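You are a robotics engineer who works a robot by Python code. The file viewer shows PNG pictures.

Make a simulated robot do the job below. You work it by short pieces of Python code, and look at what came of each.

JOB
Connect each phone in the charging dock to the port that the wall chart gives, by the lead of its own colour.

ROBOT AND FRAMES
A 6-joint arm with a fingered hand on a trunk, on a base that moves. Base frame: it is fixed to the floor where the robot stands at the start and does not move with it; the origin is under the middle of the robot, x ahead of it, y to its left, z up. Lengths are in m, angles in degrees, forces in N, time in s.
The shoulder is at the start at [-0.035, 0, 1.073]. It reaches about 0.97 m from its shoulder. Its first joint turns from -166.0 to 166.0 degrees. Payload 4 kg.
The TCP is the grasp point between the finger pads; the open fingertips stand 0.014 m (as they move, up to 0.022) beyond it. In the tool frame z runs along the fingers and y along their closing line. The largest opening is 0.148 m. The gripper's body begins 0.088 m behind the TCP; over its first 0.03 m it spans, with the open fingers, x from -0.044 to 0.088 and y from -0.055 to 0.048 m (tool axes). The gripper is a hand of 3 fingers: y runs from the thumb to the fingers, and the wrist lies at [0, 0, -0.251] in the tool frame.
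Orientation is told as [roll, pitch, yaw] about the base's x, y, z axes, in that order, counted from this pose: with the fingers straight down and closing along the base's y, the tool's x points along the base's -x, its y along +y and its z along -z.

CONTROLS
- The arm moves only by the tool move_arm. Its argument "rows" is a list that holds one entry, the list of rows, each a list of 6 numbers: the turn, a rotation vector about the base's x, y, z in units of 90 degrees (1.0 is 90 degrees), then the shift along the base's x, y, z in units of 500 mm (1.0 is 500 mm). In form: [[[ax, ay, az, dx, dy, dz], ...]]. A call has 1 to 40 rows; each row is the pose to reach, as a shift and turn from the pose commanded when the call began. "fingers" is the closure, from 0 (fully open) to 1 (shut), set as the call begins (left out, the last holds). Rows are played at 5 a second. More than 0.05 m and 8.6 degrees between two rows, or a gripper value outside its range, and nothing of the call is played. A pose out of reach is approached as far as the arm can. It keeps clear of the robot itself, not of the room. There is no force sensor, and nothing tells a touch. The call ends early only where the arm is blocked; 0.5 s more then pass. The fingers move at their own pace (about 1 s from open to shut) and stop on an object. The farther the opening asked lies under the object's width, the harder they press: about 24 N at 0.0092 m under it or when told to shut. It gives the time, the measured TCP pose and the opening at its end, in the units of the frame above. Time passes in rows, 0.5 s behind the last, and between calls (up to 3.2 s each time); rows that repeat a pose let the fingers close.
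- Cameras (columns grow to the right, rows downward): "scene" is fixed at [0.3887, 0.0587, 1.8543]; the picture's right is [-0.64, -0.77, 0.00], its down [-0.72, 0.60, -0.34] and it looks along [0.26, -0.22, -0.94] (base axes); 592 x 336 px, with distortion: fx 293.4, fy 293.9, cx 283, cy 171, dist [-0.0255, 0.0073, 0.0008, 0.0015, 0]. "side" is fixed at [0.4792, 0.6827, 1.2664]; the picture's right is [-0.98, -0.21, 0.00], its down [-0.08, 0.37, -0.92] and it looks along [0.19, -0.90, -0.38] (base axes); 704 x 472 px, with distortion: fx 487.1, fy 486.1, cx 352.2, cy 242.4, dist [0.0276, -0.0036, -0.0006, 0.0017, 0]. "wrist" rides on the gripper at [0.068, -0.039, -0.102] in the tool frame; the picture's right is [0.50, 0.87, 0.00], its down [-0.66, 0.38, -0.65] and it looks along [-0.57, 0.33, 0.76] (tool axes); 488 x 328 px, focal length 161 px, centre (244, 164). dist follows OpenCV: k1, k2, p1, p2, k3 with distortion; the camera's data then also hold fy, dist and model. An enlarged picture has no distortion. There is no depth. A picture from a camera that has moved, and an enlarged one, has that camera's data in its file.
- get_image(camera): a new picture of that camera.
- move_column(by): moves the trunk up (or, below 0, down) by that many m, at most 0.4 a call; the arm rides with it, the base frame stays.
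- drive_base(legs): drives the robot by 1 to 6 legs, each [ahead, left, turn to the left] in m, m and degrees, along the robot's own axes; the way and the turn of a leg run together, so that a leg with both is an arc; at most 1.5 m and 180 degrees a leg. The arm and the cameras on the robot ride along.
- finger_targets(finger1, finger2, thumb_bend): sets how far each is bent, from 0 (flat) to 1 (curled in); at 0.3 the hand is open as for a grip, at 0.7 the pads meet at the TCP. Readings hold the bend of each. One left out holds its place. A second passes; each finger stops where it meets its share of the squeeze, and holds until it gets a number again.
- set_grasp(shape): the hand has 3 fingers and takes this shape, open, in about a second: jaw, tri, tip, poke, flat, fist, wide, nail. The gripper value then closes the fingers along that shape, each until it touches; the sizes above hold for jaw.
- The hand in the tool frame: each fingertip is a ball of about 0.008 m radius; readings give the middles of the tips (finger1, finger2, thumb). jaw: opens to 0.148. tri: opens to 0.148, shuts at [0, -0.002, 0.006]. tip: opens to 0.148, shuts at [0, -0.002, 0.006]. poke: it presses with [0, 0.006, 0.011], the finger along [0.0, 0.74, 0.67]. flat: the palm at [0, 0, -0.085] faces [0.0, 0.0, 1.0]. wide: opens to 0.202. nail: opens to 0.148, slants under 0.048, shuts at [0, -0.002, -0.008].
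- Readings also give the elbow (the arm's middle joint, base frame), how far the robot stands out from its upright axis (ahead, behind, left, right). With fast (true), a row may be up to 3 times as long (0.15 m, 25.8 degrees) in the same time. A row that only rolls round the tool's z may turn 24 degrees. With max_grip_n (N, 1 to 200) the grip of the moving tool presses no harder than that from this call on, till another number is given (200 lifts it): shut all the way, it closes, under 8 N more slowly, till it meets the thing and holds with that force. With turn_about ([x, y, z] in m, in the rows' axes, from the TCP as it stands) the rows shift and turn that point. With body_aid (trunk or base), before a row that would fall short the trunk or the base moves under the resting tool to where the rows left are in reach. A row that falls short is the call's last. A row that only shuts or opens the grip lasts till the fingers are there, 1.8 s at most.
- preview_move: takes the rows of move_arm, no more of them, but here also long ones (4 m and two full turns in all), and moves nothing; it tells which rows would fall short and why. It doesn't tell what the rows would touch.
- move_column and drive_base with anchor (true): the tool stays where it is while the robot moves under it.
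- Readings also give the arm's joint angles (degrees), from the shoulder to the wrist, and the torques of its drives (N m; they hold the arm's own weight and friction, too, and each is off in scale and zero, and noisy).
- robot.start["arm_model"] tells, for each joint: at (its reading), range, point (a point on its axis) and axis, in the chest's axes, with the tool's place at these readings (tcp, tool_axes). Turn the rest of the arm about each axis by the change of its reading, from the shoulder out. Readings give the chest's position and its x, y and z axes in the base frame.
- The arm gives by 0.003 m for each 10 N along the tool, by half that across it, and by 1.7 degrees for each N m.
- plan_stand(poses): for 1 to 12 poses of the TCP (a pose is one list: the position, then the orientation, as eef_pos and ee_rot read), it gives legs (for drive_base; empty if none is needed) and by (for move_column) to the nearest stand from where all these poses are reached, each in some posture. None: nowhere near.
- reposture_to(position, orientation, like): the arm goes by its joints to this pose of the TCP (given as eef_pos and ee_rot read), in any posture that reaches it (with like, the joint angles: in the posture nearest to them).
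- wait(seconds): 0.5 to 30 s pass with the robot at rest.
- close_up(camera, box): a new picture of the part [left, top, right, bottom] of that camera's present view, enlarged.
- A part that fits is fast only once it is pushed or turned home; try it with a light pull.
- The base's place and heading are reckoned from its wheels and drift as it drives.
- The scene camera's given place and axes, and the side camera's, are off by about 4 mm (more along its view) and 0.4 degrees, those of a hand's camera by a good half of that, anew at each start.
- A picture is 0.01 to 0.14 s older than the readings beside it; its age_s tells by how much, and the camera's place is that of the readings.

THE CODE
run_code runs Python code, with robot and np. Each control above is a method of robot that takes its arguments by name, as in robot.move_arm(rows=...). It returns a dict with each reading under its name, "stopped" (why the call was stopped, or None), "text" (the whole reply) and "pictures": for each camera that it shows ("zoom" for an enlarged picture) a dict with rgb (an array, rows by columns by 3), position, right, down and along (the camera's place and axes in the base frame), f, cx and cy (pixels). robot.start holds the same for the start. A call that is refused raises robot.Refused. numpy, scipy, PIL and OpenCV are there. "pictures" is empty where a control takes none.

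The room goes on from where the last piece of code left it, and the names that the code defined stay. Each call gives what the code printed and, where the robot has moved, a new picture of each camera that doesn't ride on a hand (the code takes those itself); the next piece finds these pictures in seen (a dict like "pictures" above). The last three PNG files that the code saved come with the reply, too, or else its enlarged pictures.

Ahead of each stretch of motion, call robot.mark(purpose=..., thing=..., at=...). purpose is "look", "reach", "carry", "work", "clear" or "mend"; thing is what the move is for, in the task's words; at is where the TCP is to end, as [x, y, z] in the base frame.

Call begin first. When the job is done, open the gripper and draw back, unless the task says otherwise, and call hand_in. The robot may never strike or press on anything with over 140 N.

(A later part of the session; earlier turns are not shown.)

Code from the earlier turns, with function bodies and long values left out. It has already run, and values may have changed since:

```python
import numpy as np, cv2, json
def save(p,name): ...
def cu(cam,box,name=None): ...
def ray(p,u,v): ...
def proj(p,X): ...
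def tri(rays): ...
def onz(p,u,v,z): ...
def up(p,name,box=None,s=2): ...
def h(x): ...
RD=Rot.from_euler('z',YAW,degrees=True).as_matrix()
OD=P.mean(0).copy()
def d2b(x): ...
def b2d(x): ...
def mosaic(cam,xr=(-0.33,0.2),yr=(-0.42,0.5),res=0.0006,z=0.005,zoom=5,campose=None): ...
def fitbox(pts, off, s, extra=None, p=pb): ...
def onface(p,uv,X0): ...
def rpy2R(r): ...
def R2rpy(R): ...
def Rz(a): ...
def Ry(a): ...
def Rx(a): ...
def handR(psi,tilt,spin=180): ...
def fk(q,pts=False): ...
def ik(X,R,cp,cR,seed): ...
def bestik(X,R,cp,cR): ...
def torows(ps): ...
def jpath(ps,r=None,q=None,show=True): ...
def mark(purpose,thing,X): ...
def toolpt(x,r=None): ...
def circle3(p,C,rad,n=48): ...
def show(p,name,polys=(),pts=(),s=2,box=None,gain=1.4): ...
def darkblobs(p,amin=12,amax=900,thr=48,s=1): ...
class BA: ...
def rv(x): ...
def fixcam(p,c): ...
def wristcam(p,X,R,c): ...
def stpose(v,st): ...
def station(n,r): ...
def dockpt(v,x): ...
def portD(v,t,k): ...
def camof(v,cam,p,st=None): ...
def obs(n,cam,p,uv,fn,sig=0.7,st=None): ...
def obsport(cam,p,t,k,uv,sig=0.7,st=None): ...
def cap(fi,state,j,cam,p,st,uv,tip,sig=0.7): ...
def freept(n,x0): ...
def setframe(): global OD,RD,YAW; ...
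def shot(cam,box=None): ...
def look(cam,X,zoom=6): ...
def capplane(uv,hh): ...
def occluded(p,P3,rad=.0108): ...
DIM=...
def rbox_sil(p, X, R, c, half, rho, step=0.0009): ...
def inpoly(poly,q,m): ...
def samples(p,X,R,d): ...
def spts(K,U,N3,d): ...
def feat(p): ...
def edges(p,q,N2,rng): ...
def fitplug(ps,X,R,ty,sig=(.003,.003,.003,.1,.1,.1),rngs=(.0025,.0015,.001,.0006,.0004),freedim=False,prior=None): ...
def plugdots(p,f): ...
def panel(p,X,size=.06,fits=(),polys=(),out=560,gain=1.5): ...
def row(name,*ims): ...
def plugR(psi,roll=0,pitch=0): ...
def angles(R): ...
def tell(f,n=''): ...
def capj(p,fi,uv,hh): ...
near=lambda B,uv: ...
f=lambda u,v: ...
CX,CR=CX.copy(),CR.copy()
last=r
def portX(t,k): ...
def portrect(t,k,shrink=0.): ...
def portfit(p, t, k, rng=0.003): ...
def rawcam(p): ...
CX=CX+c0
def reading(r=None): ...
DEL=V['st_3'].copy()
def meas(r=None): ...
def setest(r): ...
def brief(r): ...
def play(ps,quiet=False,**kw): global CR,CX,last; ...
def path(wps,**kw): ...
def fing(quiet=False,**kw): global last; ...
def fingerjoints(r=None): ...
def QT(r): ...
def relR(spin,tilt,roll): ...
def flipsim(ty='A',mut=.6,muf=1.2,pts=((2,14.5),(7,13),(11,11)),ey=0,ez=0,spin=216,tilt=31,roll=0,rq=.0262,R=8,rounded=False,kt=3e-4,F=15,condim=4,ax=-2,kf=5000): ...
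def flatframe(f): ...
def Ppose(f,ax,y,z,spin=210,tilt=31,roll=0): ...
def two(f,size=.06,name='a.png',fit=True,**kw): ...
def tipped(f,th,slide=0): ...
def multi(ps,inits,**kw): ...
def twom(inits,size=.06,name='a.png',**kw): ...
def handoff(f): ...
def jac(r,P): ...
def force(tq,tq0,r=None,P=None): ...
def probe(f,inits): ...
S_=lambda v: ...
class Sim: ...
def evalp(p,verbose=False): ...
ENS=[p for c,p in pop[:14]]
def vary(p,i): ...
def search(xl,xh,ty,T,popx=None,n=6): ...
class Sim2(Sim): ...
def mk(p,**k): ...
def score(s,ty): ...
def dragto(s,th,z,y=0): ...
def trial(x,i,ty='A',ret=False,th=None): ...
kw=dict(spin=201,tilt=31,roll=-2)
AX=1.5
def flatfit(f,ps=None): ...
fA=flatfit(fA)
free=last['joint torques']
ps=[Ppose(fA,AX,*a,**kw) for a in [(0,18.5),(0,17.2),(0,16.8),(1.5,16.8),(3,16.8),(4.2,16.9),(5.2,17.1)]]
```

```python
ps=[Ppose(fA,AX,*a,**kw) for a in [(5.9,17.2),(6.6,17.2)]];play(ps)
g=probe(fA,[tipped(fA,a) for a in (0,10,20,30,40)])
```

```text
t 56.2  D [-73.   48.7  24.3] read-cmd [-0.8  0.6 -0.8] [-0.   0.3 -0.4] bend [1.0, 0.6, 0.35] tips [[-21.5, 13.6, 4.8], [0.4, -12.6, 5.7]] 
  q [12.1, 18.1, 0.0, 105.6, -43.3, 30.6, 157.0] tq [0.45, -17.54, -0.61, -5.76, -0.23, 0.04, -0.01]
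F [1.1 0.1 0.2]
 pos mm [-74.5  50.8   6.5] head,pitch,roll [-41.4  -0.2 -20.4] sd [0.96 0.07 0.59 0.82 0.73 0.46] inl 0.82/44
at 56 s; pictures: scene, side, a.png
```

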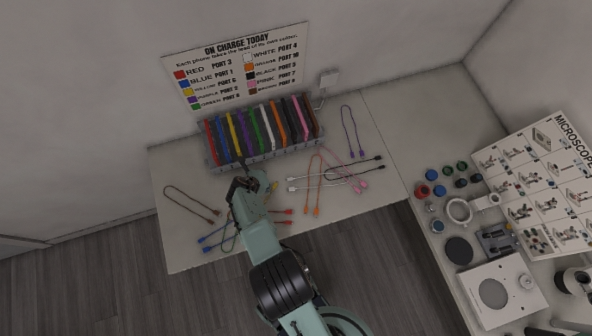

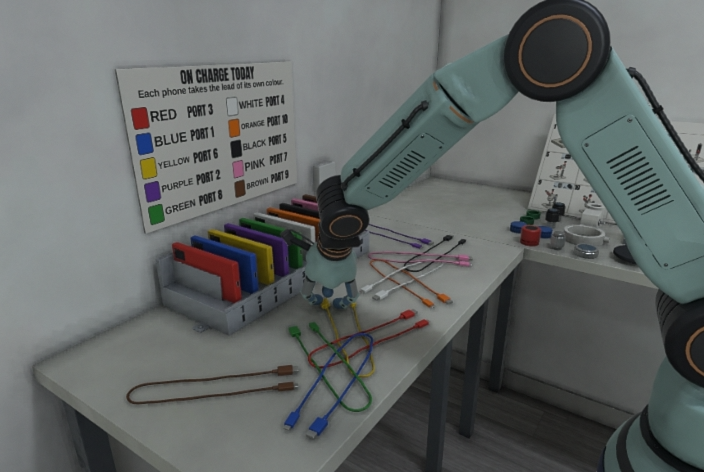

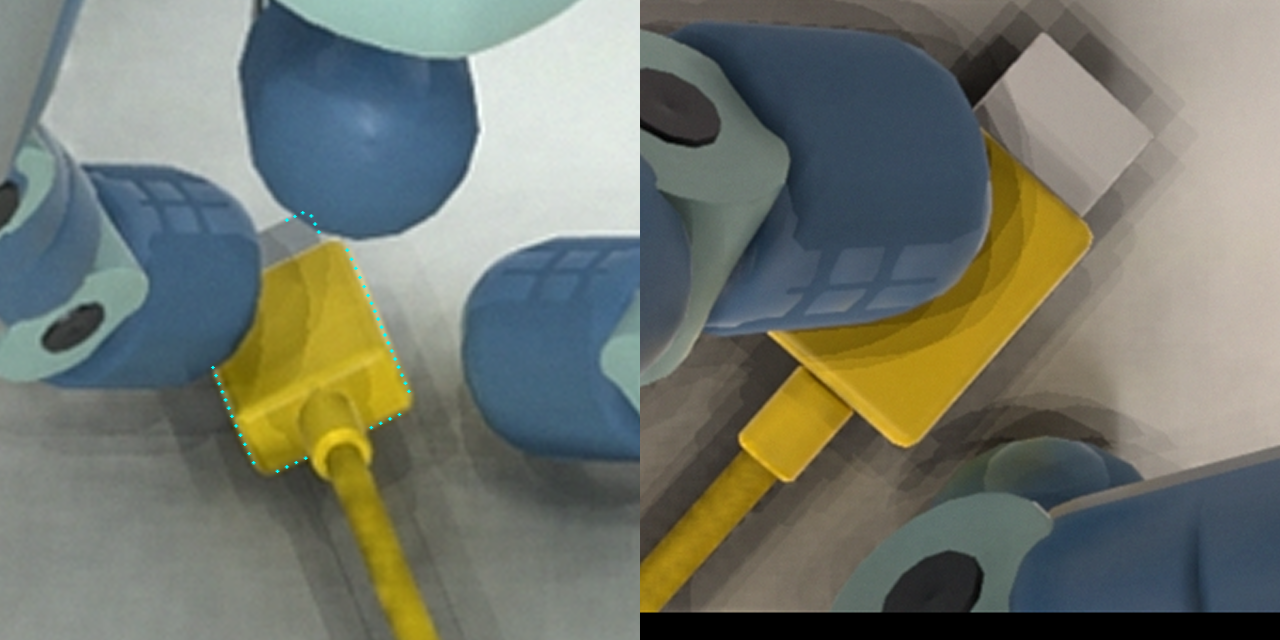

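```python
ps=[Ppose(fA,AX,*a,**kw) for a in [(7.2,17.1),(7.8,16.9)]];play(ps)
g=probe(fA,[tipped(fA,a) for a in (0,20,30,40)])
```

```text
t 57.2  D [-72.3  49.6  24. ] read-cmd [ 0.5 -0.6 -0.8] [-0.1  0.3 -0.5] bend [1.0, 0.6, 0.35] tips [[-21.5, 13.6, 4.8], [0.0, -14.2, 6.2]] 
  q [12.0, 18.5, 0.0, 105.1, -43.2, 30.7, 156.9] tq [1.0, -17.68, -0.44, -6.55, -0.19, 0.04, 0.02]
F [ 1.   0.1 -0.5]
 pos mm [-75.6  49.5   4. ] head,pitch,roll [-40.7   0.1  -0. ] sd [0.94 0.2  0.56 0.92 0.48 0.51] inl 0.87/47
at 57 s; pictures: scene, side, a.png
```

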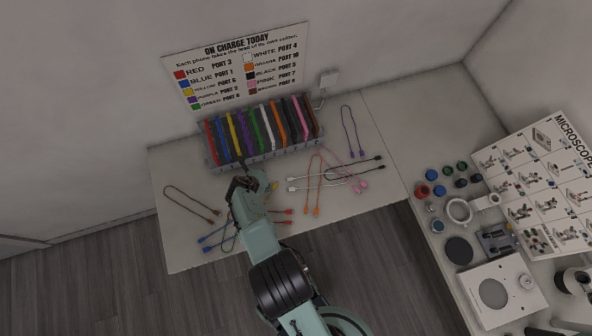

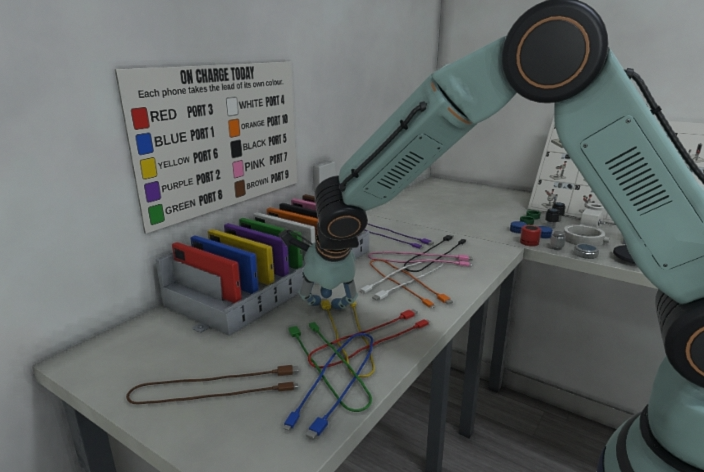

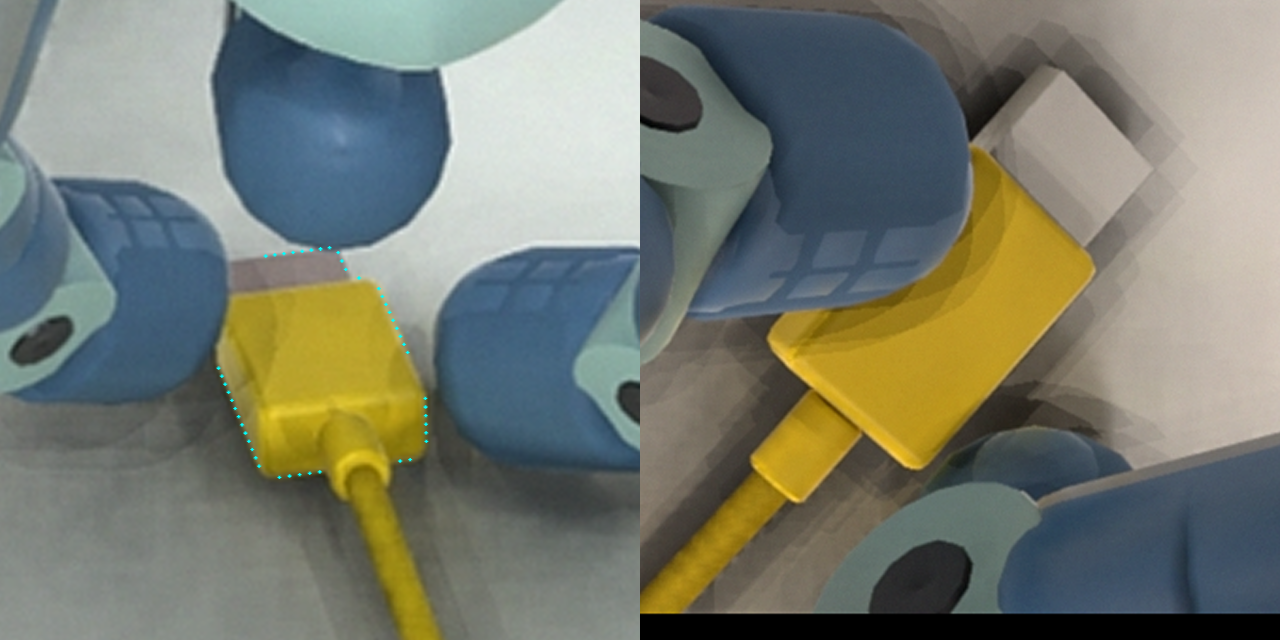

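```python
fA=dict(g,X=np.r_[g['X'][:2],OD[2]+.004]);kw=dict(spin=212,tilt=31,roll=1)
mark('reach','large plug of the yellow lead',Ppose(fA,0,8.5,10.8,**kw)[0])
ps=path([Ppose(fA,0,8.5,10.8,**kw)],v=.003,w=3);play(ps,max_grip_n=10)
r=fing(finger2=0.7);print(force(last['joint torques'],free)@flatframe(fA)[1])
f1_=two(fA,sig=(.003,.003,.003,.2,.2,.2))
```

```text
t 59.0  D [-70.2  51.1  19.8] read-cmd [0.6 1.6 1.5] [-0.1 -0.  -0.2] bend [1.0, 0.6, 0.35] tips [[-22.2, 12.8, 6.1], [0.0, -14.2, 6.2]] 
  q [11.0, 20.0, 0.0, 103.2, -43.7, 33.9, 145.1] tq [0.28, -16.77, -0.31, -4.83, -0.14, -0.07, 0.08]
t 60.3  D [-70.2  51.1  19.8] read-cmd [0.2 1.4 1. ] [-0.1 -0.  -0.2] bend [1.0, 0.63, 0.35] tips [[-16.5, 9.9, 6.8], [-0.3, -15.8, 5.4]] 
  q [11.0, 20.0, 0.0, 103.3, -43.8, 33.9, 145.2] tq [0.73, -17.43, -0.48, -5.97, -0.28, -0.2, 0.1]
[-0.1147 -0.7552  1.1173]
 pos mm [-74.9  49.1   4.2] head,pitch,roll [-37.3  -0.5  -4.9] sd [0.09 0.25 0.27 3.18 0.73 0.79] inl 0.44/96
at 60 s; pictures: scene, side, a.png
```

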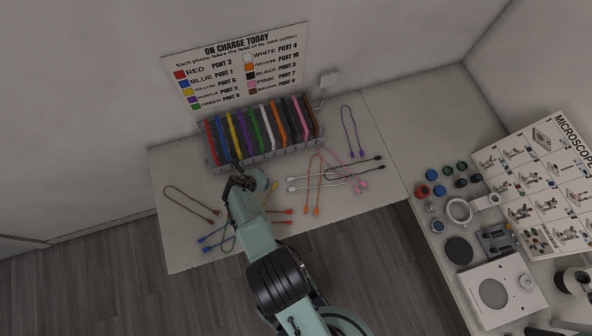

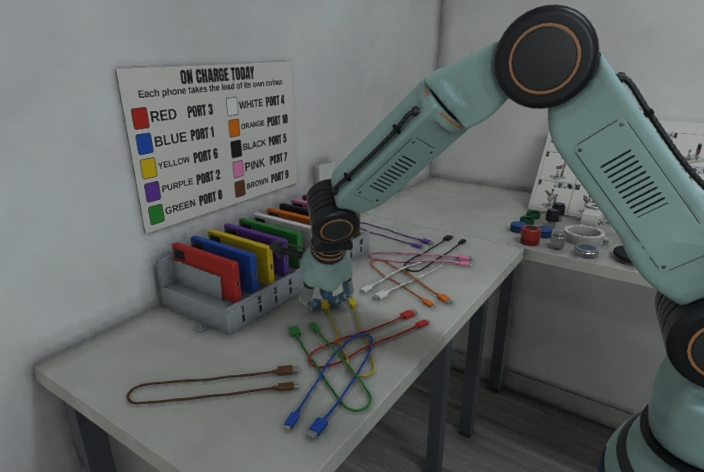

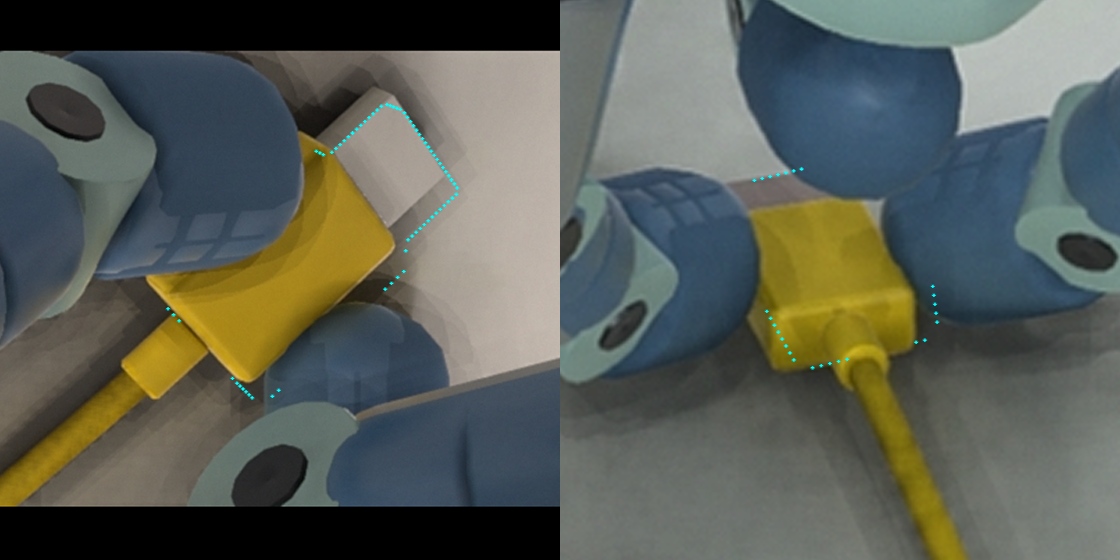

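```python
f1_=twom([dict(fA,X=fA['X']+flatframe(fA)[1]@[0,.002,0],R=plugR(a)) for a in (-41,-37)],sig=(.003,.003,.003,.2,.2,.2),name='b.png')
def inhand(f): X,R=meas();return dict(f,X=R.T@(f['X']-X),R=R.T@f['R'])
def inworld(g): X,R=meas();return dict(g,X=X+R@g['X'],R=R@g['R'])
G=inhand(f1_);X,R=meas()
mark('carry','large plug of the yellow lead',X+[0,0,.035])
ps=path([(X+[0,0,.035],R)],v=.008);play(ps)
f1_=two(inworld(G),sig=(.003,.003,.003,.2,.2,.2))
p=look('side',f1_['X']+RD@[-.07,.05,-.02],3.2);up(p,'b.png',s=1.6)
```

```text
pos mm [-73.5  51.    3.9] head,pitch,roll [-36.5   0.3   2.8] sd [0.06 0.1  0.13 0.92 0.44 0.34] inl 0.80/96
t 62.1  D [-70.2  51.1  54.8] read-cmd [ 2.4 -0.6  0.2] [-0.1 -0.  -0.2] bend [1.0, 0.65, 0.35] tips [[-14.2, 7.4, 8.3], [-0.3, -15.8, 5.4]] 
  q [11.2, 16.8, 0.0, 101.7, -39.3, 37.1, 139.6] tq [1.11, -17.91, -0.68, -7.02, -0.25, -0.02, -0.01]
 pos mm [-73.8  51.4  38.8] head,pitch,roll [-35.3   3.1   1.9] sd [0.26 0.48 0.69 5.68 2.59 1.73] inl 0.00/87
at 62 s; pictures: scene, side, a.png, b.png
```

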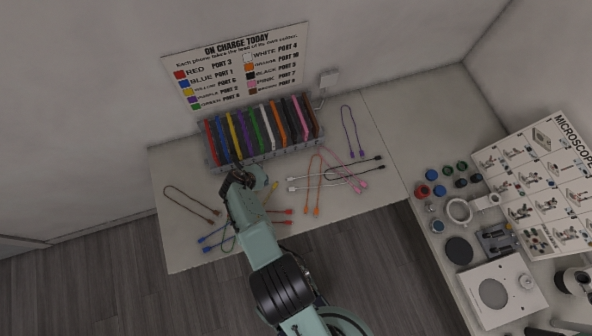

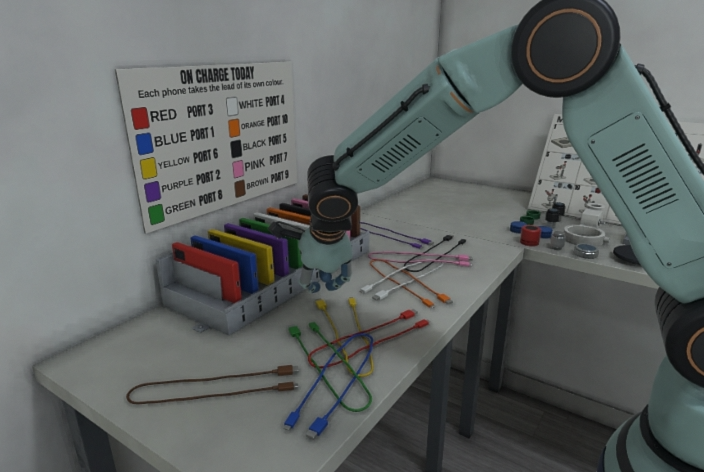

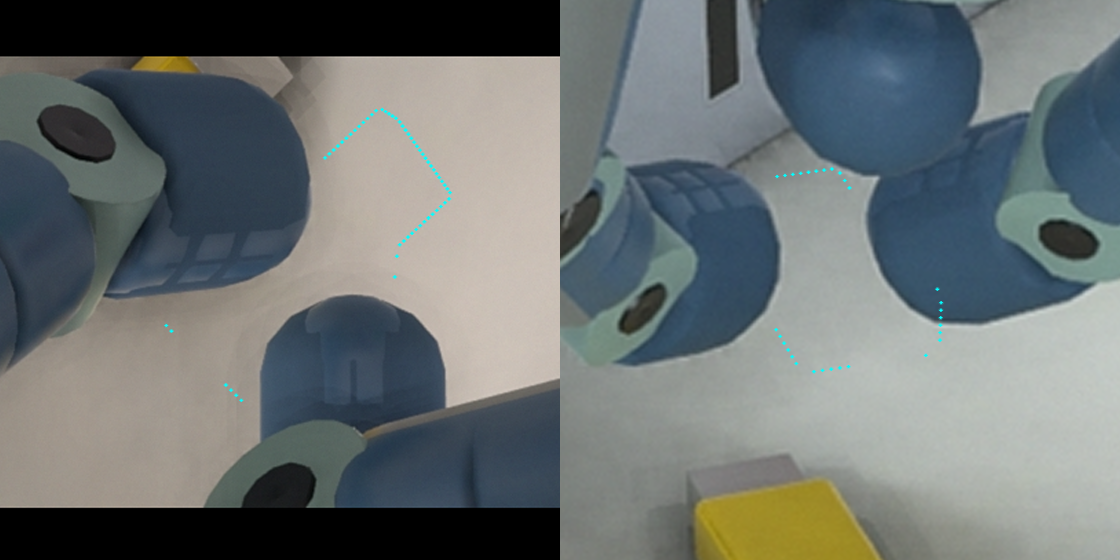

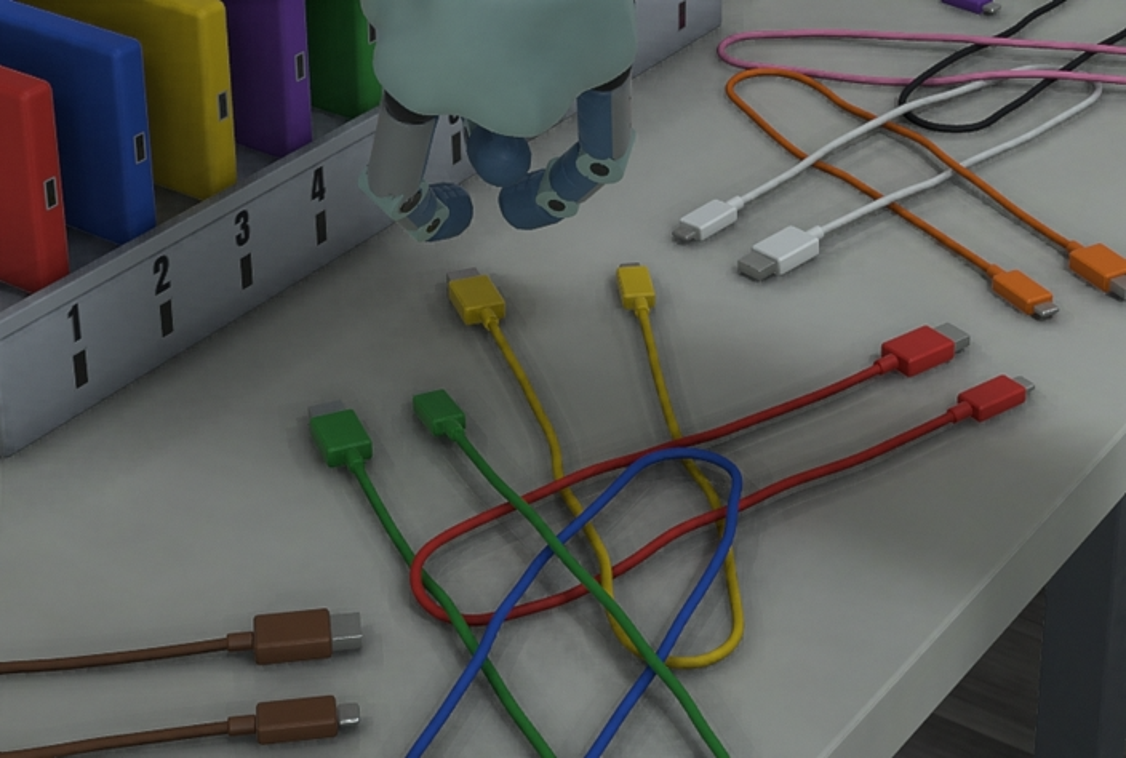

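```python
def vary(p,i):
    p=p.copy();p[2]=[.45,.55,.7][i%3];return p
def catch(i,th,spin=205,roll=-2,tilt=31,z0=16.3,ax=1,ty='A',F=10,rq=.0262):
    p=vary(ENS[i%len(ENS)],i);s=mk(p,roll=roll,ty=ty,spin=spin,ax=ax,tilt=tilt,rq=rq);s.put(0,z0+4);s.go(0,z0,100,20);y=dragto(s,th,z0);s.close(F=F,n=600);return s
for spin,roll in ((205,-2),(205,-5),(205,3),(220,-5),(220,-9)):
    print(spin,roll)
    for th in (12,18,24,30,38):
        print('  ',[' '.join(catch(i,th,spin,roll).log[-2:]) for i in range(4)])
```

```text
205 -2
   ['11(11)F2.7 c48', '10(11)F2.7 c39', '11(12)F2.7 c34', '10(10)F2.8 c47']
   ['18(18)F2.9 c83', '18(18)F2.9 c77', '17(17)F2.9 c44', '17(17)F3.0 c78']
   ['25(25)F3.1 c84', '26(26)F3.0 c78', '24(24)F3.1 c67', '24(24)F3.2 c78']
   ['32(32)F3.1 c84', '33(33)F2.9 c78', '30(30)F3.2 c68', '31(31)F3.2 c79']
   ['42(42)F2.9 c84', '40(40)F2.7 c78', '39(39)F3.1 c69', '42(42)F3.1 c79']
205 -5
   ['10(10)F3.2 c44', '12(12)F3.2 c42', '10(11)F3.2 c33', '10(10)F3.4 c45']
   ['17(17)F3.4 c81', '17(17)F3.3 c74', '16(17)F3.4 c42', '19(19)F3.7 c75']
   ['25(25)F3.5 c81', '27(27)F3.4 c75', '23(24)F3.5 c64', '25(25)F3.8 c75']
   ['32(32)F3.5 c81', '34(34)F3.4 c75', '32(32)F3.6 c66', '31(31)F3.8 c76']
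   ['44(44)F3.4 c102', '42(42)F3.2 c101', '39(39)F3.6 c66', '44(44)F3.7 c106']
205 3
   ['11(11)F2.2 c0', '12(12)F2.2 c40', '10(11)F2.2 c31', '11(12)F2.3 c49']
   ['17(17)F2.3 c64', '18(19)F2.3 c62', '16(16)F2.4 c41', '18(18)F2.5 c65']
   ['24(24)F2.4 c89', '24(24)F2.3 c84', '22(22)F2.6 c51', '25(25)F2.6 c84']
   ['32(32)F2.4 c89', '32(32)F2.3 c84', '30(30)F2.7 c73', '30(30)F2.6 c85']
   ['41(41)F2.1 c89', '39(39)F2.1 c84', '38(38)F2.6 c74', '40(40)F2.4 c85']
220 -5
   ['11(11)F2.1 c0', '10(11)F2.1 c0', '11(11)F2.2 c37', '10(11)F2.3 c55']
   ['17(17)F2.3 c69', '17(17)F2.3 c67', '17(17)F2.4 c48', '16(16)F2.4 c67']
   ['23(23)F2.4 c89', '24(24)F2.3 c83', '23(23)F2.6 c61', '23(23)F2.6 c85']
   ['31(31)F2.4 c89', '30(30)F2.3 c83', '30(30)F2.7 c73', '31(31)F2.6 c85']
   ['40(40)F2.1 c89', '39(39)F2.0 c83', '39(39)F2.6 c74', '41(41)F2.4 c85']
220 -9
   ['10(11)F2.5 c43', '10(11)F2.5 c0', '11(11)F2.5 c39', '10(10)F2.6 c60']
   ['17(17)F2.7 c86', '17(17)F2.7 c66', '16(17)F2.7 c49', '16(17)F2.8 c67']
   ['24(24)F2.9 c86', '25(25)F2.8 c79', '23(23)F2.9 c61', '24(24)F3.0 c80']
   ['29(29)F2.9 c86', '32(32)F2.7 c79', '31(31)F3.0 c69', '30(30)F3.0 c80']
   ['39(39)F2.8 c86', '38(38)F2.6 c79', '40(40)F2.9 c70', '40(40)F3.0 c80']
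at 62 s; pictures: none, as the robot has not moved
```

```python
fing(finger2=0.6)
s5=look('side',d2b([-.066,.06,.004]))
fA=multi([s5],[dict(fA,X=d2b([x,y,.004]),R=plugR(-33)) for x in(-.07,-.066,-.062) for y in (.056,.06,.064)],sig=(.004,.004,1e-4,.003,.003,.1));tell(fA)
kw=dict(spin=205,tilt=31,roll=-2);AX=1
mark('mend','large plug of the yellow lead',Ppose(fA,AX,0,21,**kw)[0])
if fA['inl']>.7:
    ps=path([Ppose(fA,AX,0,21,**kw)],v=.012,w=4);play(ps)
    fA=flatfit(fA);print(handoff(fA));free=last['joint torques']
row('a.png',panel(look('side',fA['X']),fA['X'],.06,[fA]),panel(look('wrist',fA['X']),fA['X'],.06,[fA]))
```

```text
t 63.4  D [-70.2  51.1  54.8] read-cmd [ 2.4 -0.6 -0.1] [-0.1 -0.  -0.2] bend [1.0, 0.6, 0.35] tips [[-23.1, 13.5, 6.7], [-0.3, -15.8, 5.4]] 
  q [11.2, 16.9, 0.0, 101.7, -39.4, 37.1, 139.6] tq [0.68, -18.23, -0.42, -6.97, -0.32, -0.02, 0.0]
 pos mm [-68.2  54.3   4. ] head,pitch,roll [-35.3   0.    0. ] sd [0.23 0.08 0.1  0.17 0.16 0.35] inl 0.86/64
t 64.6  D [-68.8  48.7  28.6] read-cmd [-0.3  0.9 -1.9] [ 0.1 -0.1 -0.3] bend [1.0, 0.6, 0.35] tips [[-23.5, 13.5, 5.7], [-0.3, -15.8, 5.4]] 
  q [13.3, 17.4, 0.0, 106.5, -41.9, 26.5, 146.0] tq [0.92, -18.16, -0.45, -6.04, -0.28, -0.11, 0.02]
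side pos mm [-68.2  54.4   3.9] head,pitch,roll [-35.1  -0.    0. ] sd [0.3  0.08 0.1  0.17 0.17 0.57] inl 0.86/43
(array([-0.0029,  1.1177, -0.3616]), array([0.0547, 0.1194, 0.2545]))
at 65 s; pictures: scene, side, a.png
```

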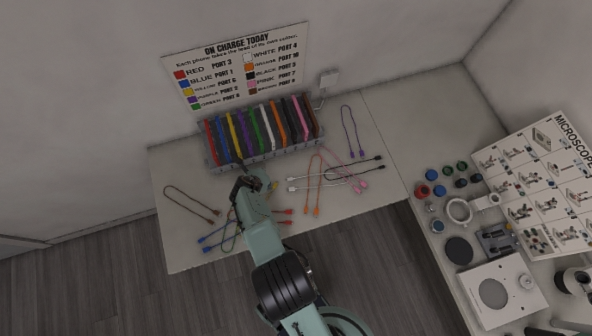

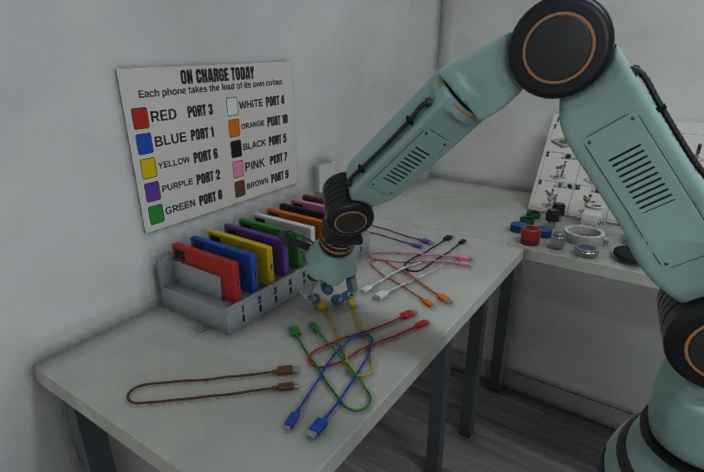

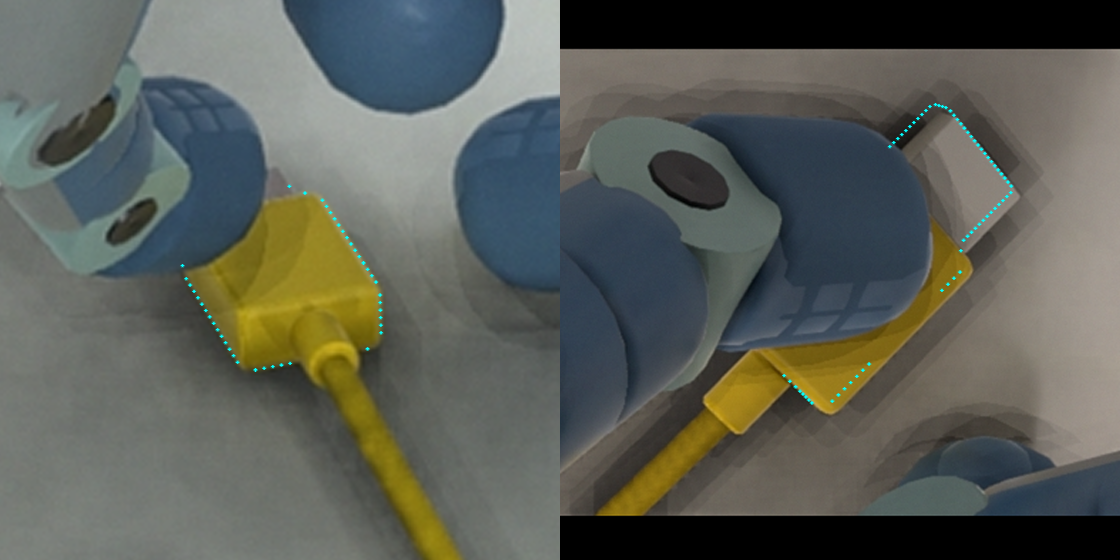

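```python
def theta(f,pics=True):
    s5=look('side',f['X']);w5=look('wrist',f['X'])
    g=multi([s5],[tipped(f,a) for a in (0,12,24,36,48)],sig=(.001,.001,.001,.02,.03,.2));th=-angles(g['R'])[2]
    print('theta %.0f inl %.2f F'%(th,g['inl']),(force(last['joint torques'],free)@flatframe(f)[1]).round(1))
    if pics: row('a.png',panel(s5,f['X']+[0,0,.006],.06,[g],out=520,gain=1.8),panel(w5,f['X']+[0,0,.006],.05,out=520,gain=1.8))
    return th
mark('work','large plug of the yellow lead',Ppose(fA,AX,5.2,16.6,**kw)[0])
ps=[Ppose(fA,AX,*a,**kw) for a in [(-1.5,19.5),(-1.5,17.5),(-1.5,16.5),(0,16.5),(1.5,16.5),(3,16.5),(4.2,16.5),(5.2,16.6)]];play(ps)
th=theta(fA)
```

```text
t 66.6  D [-65.8  53.   24.2] read-cmd [ 0.7  0.5 -1.4] [ 0.1 -0.1  0.2] bend [1.0, 0.6, 0.69] tips [[-23.5, 13.5, 5.7], [-0.5, -12.9, 5.2]] 
  q [13.0, 17.9, 0.0, 106.1, -42.2, 26.3, 146.1] tq [0.49, -17.3, -0.37, -5.79, -0.04, 0.0, -0.04]
theta 12 inl 0.90 F [1.5 0.1 0.6]
at 67 s; pictures: scene, side, a.png
```

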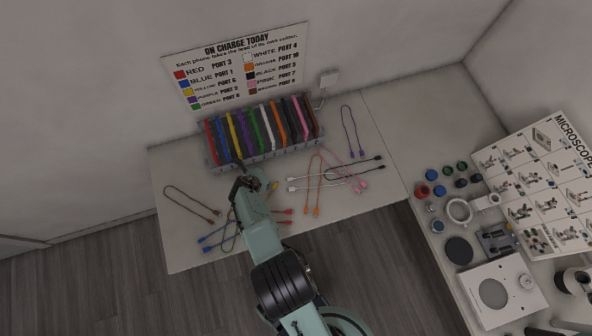

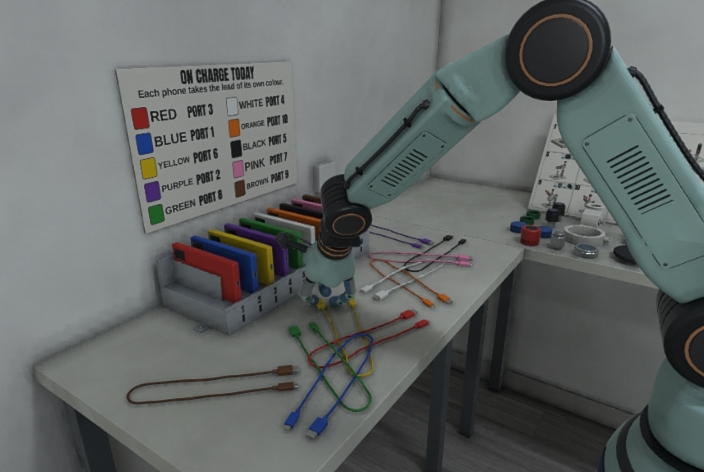

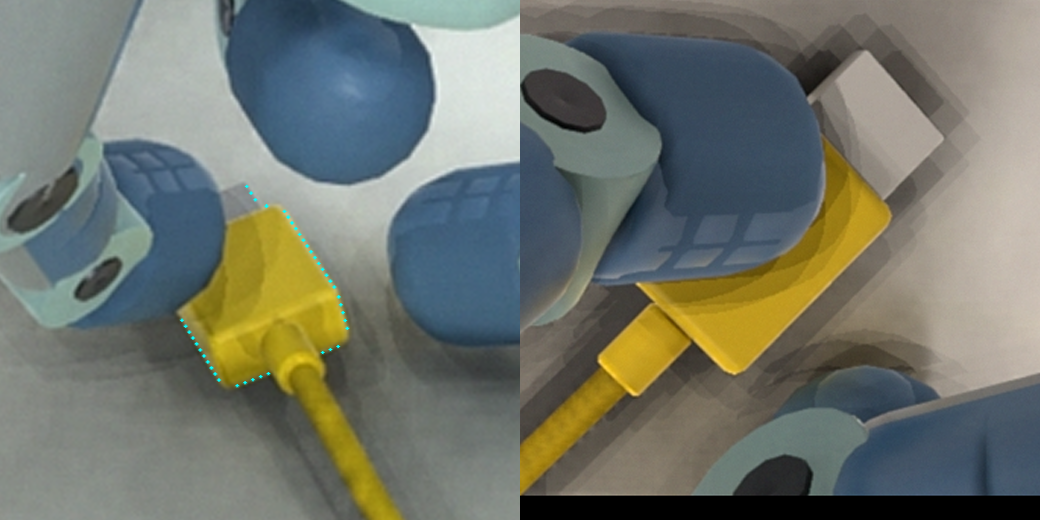

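```python
ps=[Ppose(fA,AX,*a,**kw) for a in [(5.8,16.5),(6.4,16.4)]];play(ps)
th=theta(fA)
if th>=18:
    fing(finger2=0.7)
    inits=[tipped(fA,a,sl) for a in (0,30,45,60,75,90) for sl in (0,-.002)]
    f1_=twom(inits,sig=(.004,.004,.003,.3,.2,.3),name='b.png')
```

```text
t 67.5  D [-65.1  54.   24. ] read-cmd [0.5 0.4 1.1] [ 0.1 -0.2  0.1] bend [1.0, 0.6, 0.35] tips [[-23.5, 13.5, 5.7], [-0.5, -12.9, 5.2]] 
  q [12.9, 18.1, 0.0, 105.9, -42.2, 26.4, 146.2] tq [1.39, -16.03, -0.95, -5.8, 0.0, 0.23, -0.04]
theta 24 inl 0.95 F [0.4 0.7 2.2]
t 69.6  D [-65.1  54.   24. ] read-cmd [ 1.3 -0.3 -0.5] [ 0.1 -0.1  0.2] bend [1.0, 0.64, 0.35] tips [[-13.9, 8.3, 8.3], [0.2, -13.6, 5.3]] 
  q [12.9, 18.2, 0.0, 106.0, -42.4, 26.4, 146.4] tq [1.0, -18.07, -0.44, -6.07, -0.23, -0.11, 0.03]
 pos mm [-65.6  59.5   8.9] head,pitch,roll [-27.3  16.1 -64.5] sd [0.05 0.25 0.32 1.05 0.71 0.49] inl 0.50/125
at 70 s; pictures: scene, side, a.png, b.png
```

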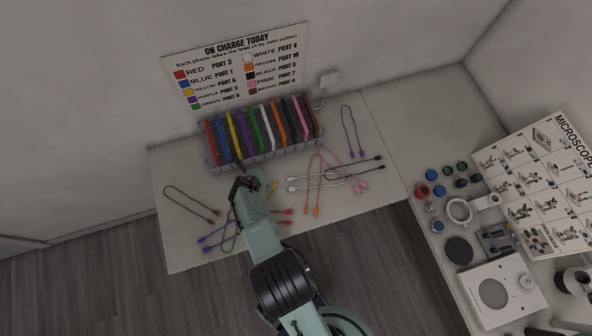

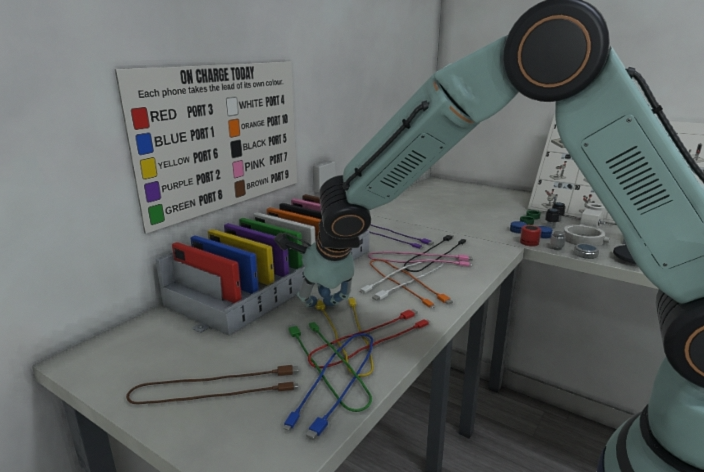

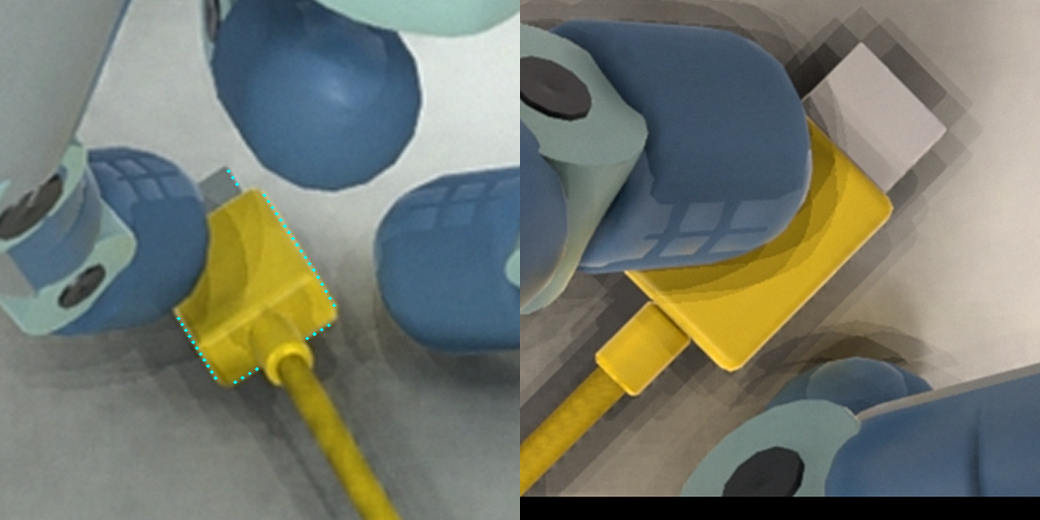

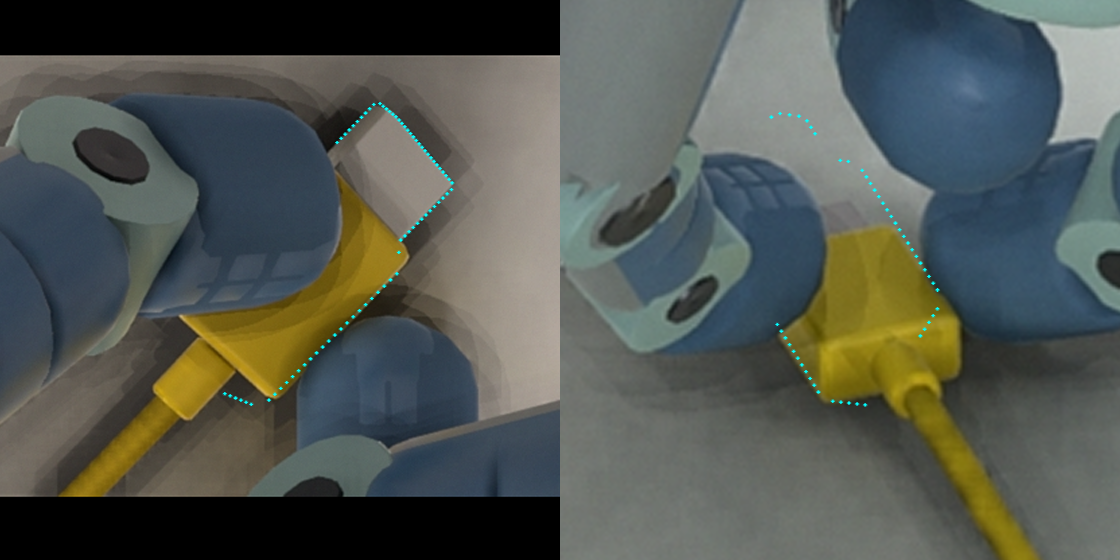

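```python
mark('clear','large plug of the yellow lead',d2b([-.10,.07,.11]))
fing(finger2=0.6,quiet=True)
X,R=meas();ps=path([(X+[0,0,.03],R),(d2b([-.105,.07,.11]),handR(-33,0,240))],v=.03,w=7);jpath(ps);play(ps,max_grip_n=200)
r=robot.set_grasp(shape='nail');last=r;setest(r);brief(r);print(r['fingertips'],r['opening'])
s5=look('side',d2b([-.066,.06,.004]))
fA=multi([s5],[dict(fA,X=d2b([x,y,.004]),R=plugR(-33)) for x in(-.07,-.066,-.062) for y in (.056,.06,.064)],sig=(.004,.004,1e-4,.003,.003,.1));tell(fA)
```

```text
n 10 end [21. 18. 84.  5. 67. 63.] min|j5| 27.0 maxstep [ 1.  2.  4. 10.  7. 15.] err 0.0
t 73.0  D [-105.   70.  110.] read-cmd [ 0.6  1.4 -1.7] [-0.2  0.1  0.1] bend [1.0, 0.6, 0.35] tips [[-22.2, 13.0, 6.2], [0.2, -15.2, 6.8]] 
  q [20.6, 18.4, 0.0, 83.3, 4.5, 67.2, 63.2] tq [1.64, -18.63, -0.55, -7.4, 0.02, 0.12, -0.04]
t 73.9  D [-105.   70.  110.] read-cmd [ 0.6  1.2 -2. ] [-0.2  0.1 -0. ] bend [0.32, 0.31, 0.32] tips [[-69.4, 40.2, 5.6], [-0.3, -80.9, 5.1]] 
  q [20.7, 18.4, 0.0, 83.3, 4.5, 67.2, 63.2] tq [1.19, -19.33, -0.46, -7.16, 0.04, -0.04, -0.01]
[[0.0674, 0.0393, 0.0067], [-0.0694, 0.0402, 0.0056], [-0.0003, -0.0809, 0.0051]] 0.1426
 pos mm [-65.4  57.1   4. ] head,pitch,roll [-32.7  -0.    0. ] sd [0.26 0.09 0.1  0.17 0.17 0.47] inl 0.78/65
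at 74 s; pictures: scene, side, 233_zoom.png
```

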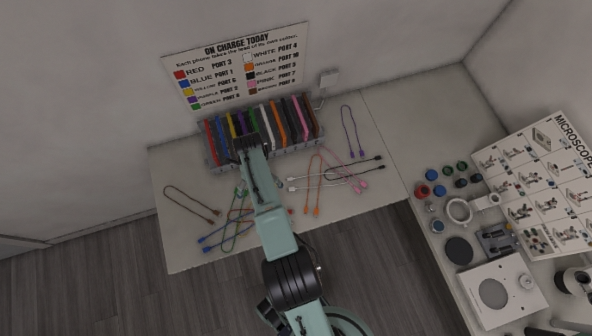

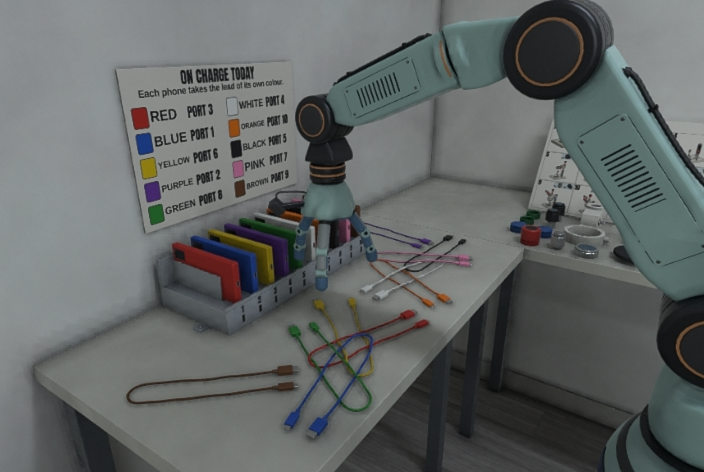

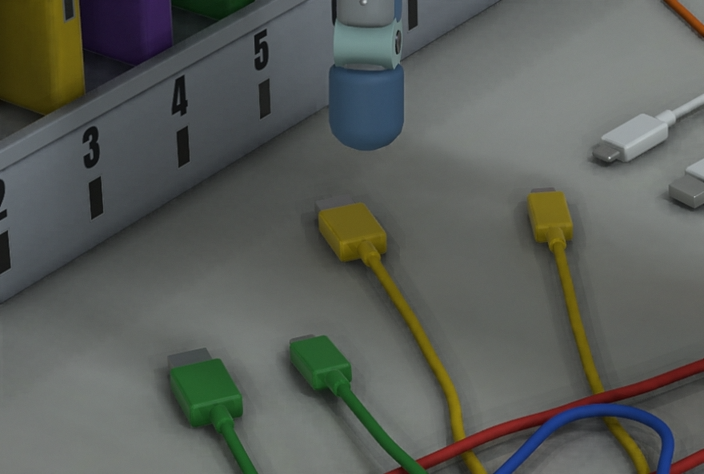

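```python
import inspect
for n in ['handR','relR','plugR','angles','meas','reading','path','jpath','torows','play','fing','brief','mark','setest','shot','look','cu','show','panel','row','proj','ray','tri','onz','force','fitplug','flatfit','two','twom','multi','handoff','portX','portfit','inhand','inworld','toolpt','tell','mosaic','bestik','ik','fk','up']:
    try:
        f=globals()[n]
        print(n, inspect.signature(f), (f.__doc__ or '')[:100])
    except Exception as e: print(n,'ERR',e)
print(CX,angles(CR),DEL)
print(last['text'][:3000])
import time
```

```text
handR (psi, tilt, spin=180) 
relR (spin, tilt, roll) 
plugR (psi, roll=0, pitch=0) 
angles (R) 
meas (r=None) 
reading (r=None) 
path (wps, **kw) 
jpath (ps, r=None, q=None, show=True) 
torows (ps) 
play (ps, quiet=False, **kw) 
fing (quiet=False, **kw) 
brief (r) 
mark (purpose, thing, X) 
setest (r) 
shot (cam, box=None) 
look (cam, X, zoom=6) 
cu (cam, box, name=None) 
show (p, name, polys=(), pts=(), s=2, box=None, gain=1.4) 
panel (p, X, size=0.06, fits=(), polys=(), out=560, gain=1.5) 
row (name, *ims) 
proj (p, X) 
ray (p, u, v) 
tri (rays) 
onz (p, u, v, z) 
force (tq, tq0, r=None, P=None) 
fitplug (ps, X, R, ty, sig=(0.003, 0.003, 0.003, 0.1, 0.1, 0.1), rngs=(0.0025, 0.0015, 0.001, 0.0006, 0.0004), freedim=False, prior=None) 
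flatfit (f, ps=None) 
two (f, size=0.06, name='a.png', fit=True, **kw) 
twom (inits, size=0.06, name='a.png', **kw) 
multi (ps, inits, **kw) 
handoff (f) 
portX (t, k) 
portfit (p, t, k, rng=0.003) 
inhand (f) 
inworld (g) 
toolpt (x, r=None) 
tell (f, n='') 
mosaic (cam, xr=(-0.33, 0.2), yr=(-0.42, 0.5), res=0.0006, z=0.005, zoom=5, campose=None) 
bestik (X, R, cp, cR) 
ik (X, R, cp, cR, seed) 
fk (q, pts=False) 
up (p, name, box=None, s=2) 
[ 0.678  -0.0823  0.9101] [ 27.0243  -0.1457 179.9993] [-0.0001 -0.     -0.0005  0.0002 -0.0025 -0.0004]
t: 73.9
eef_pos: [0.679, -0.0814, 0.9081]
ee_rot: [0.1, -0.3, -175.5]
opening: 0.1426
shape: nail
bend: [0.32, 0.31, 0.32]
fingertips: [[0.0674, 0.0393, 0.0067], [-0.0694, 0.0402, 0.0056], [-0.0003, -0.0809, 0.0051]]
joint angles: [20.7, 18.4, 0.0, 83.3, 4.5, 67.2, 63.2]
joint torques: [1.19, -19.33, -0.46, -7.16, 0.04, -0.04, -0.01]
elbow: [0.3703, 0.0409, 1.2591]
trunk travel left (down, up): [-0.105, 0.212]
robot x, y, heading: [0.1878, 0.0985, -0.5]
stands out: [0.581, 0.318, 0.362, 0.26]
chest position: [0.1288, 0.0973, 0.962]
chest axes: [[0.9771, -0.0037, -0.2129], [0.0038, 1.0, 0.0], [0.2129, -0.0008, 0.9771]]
at 74 s; pictures: none, as the robot has not moved
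```

```python
ps={c:shot(c) for c in ['scene','side','wrist']}
from PIL import Image
for c,p in ps.items(): print(c,p['rgb'].shape)
Image.fromarray(ps['scene']['rgb']).resize((1184,672),Image.LANCZOS).save('s1.png')
Image.fromarray(ps['side']['rgb']).resize((1056,708),Image.LANCZOS).save('s2.png')
Image.fromarray(ps['wrist']['rgb']).resize((976,656),Image.LANCZOS).save('s3.png')
```

```text
scene (336, 592, 3)
side (472, 704, 3)
wrist (328, 488, 3)
at 74 s; pictures: s1.png, s2.png, s3.png
```

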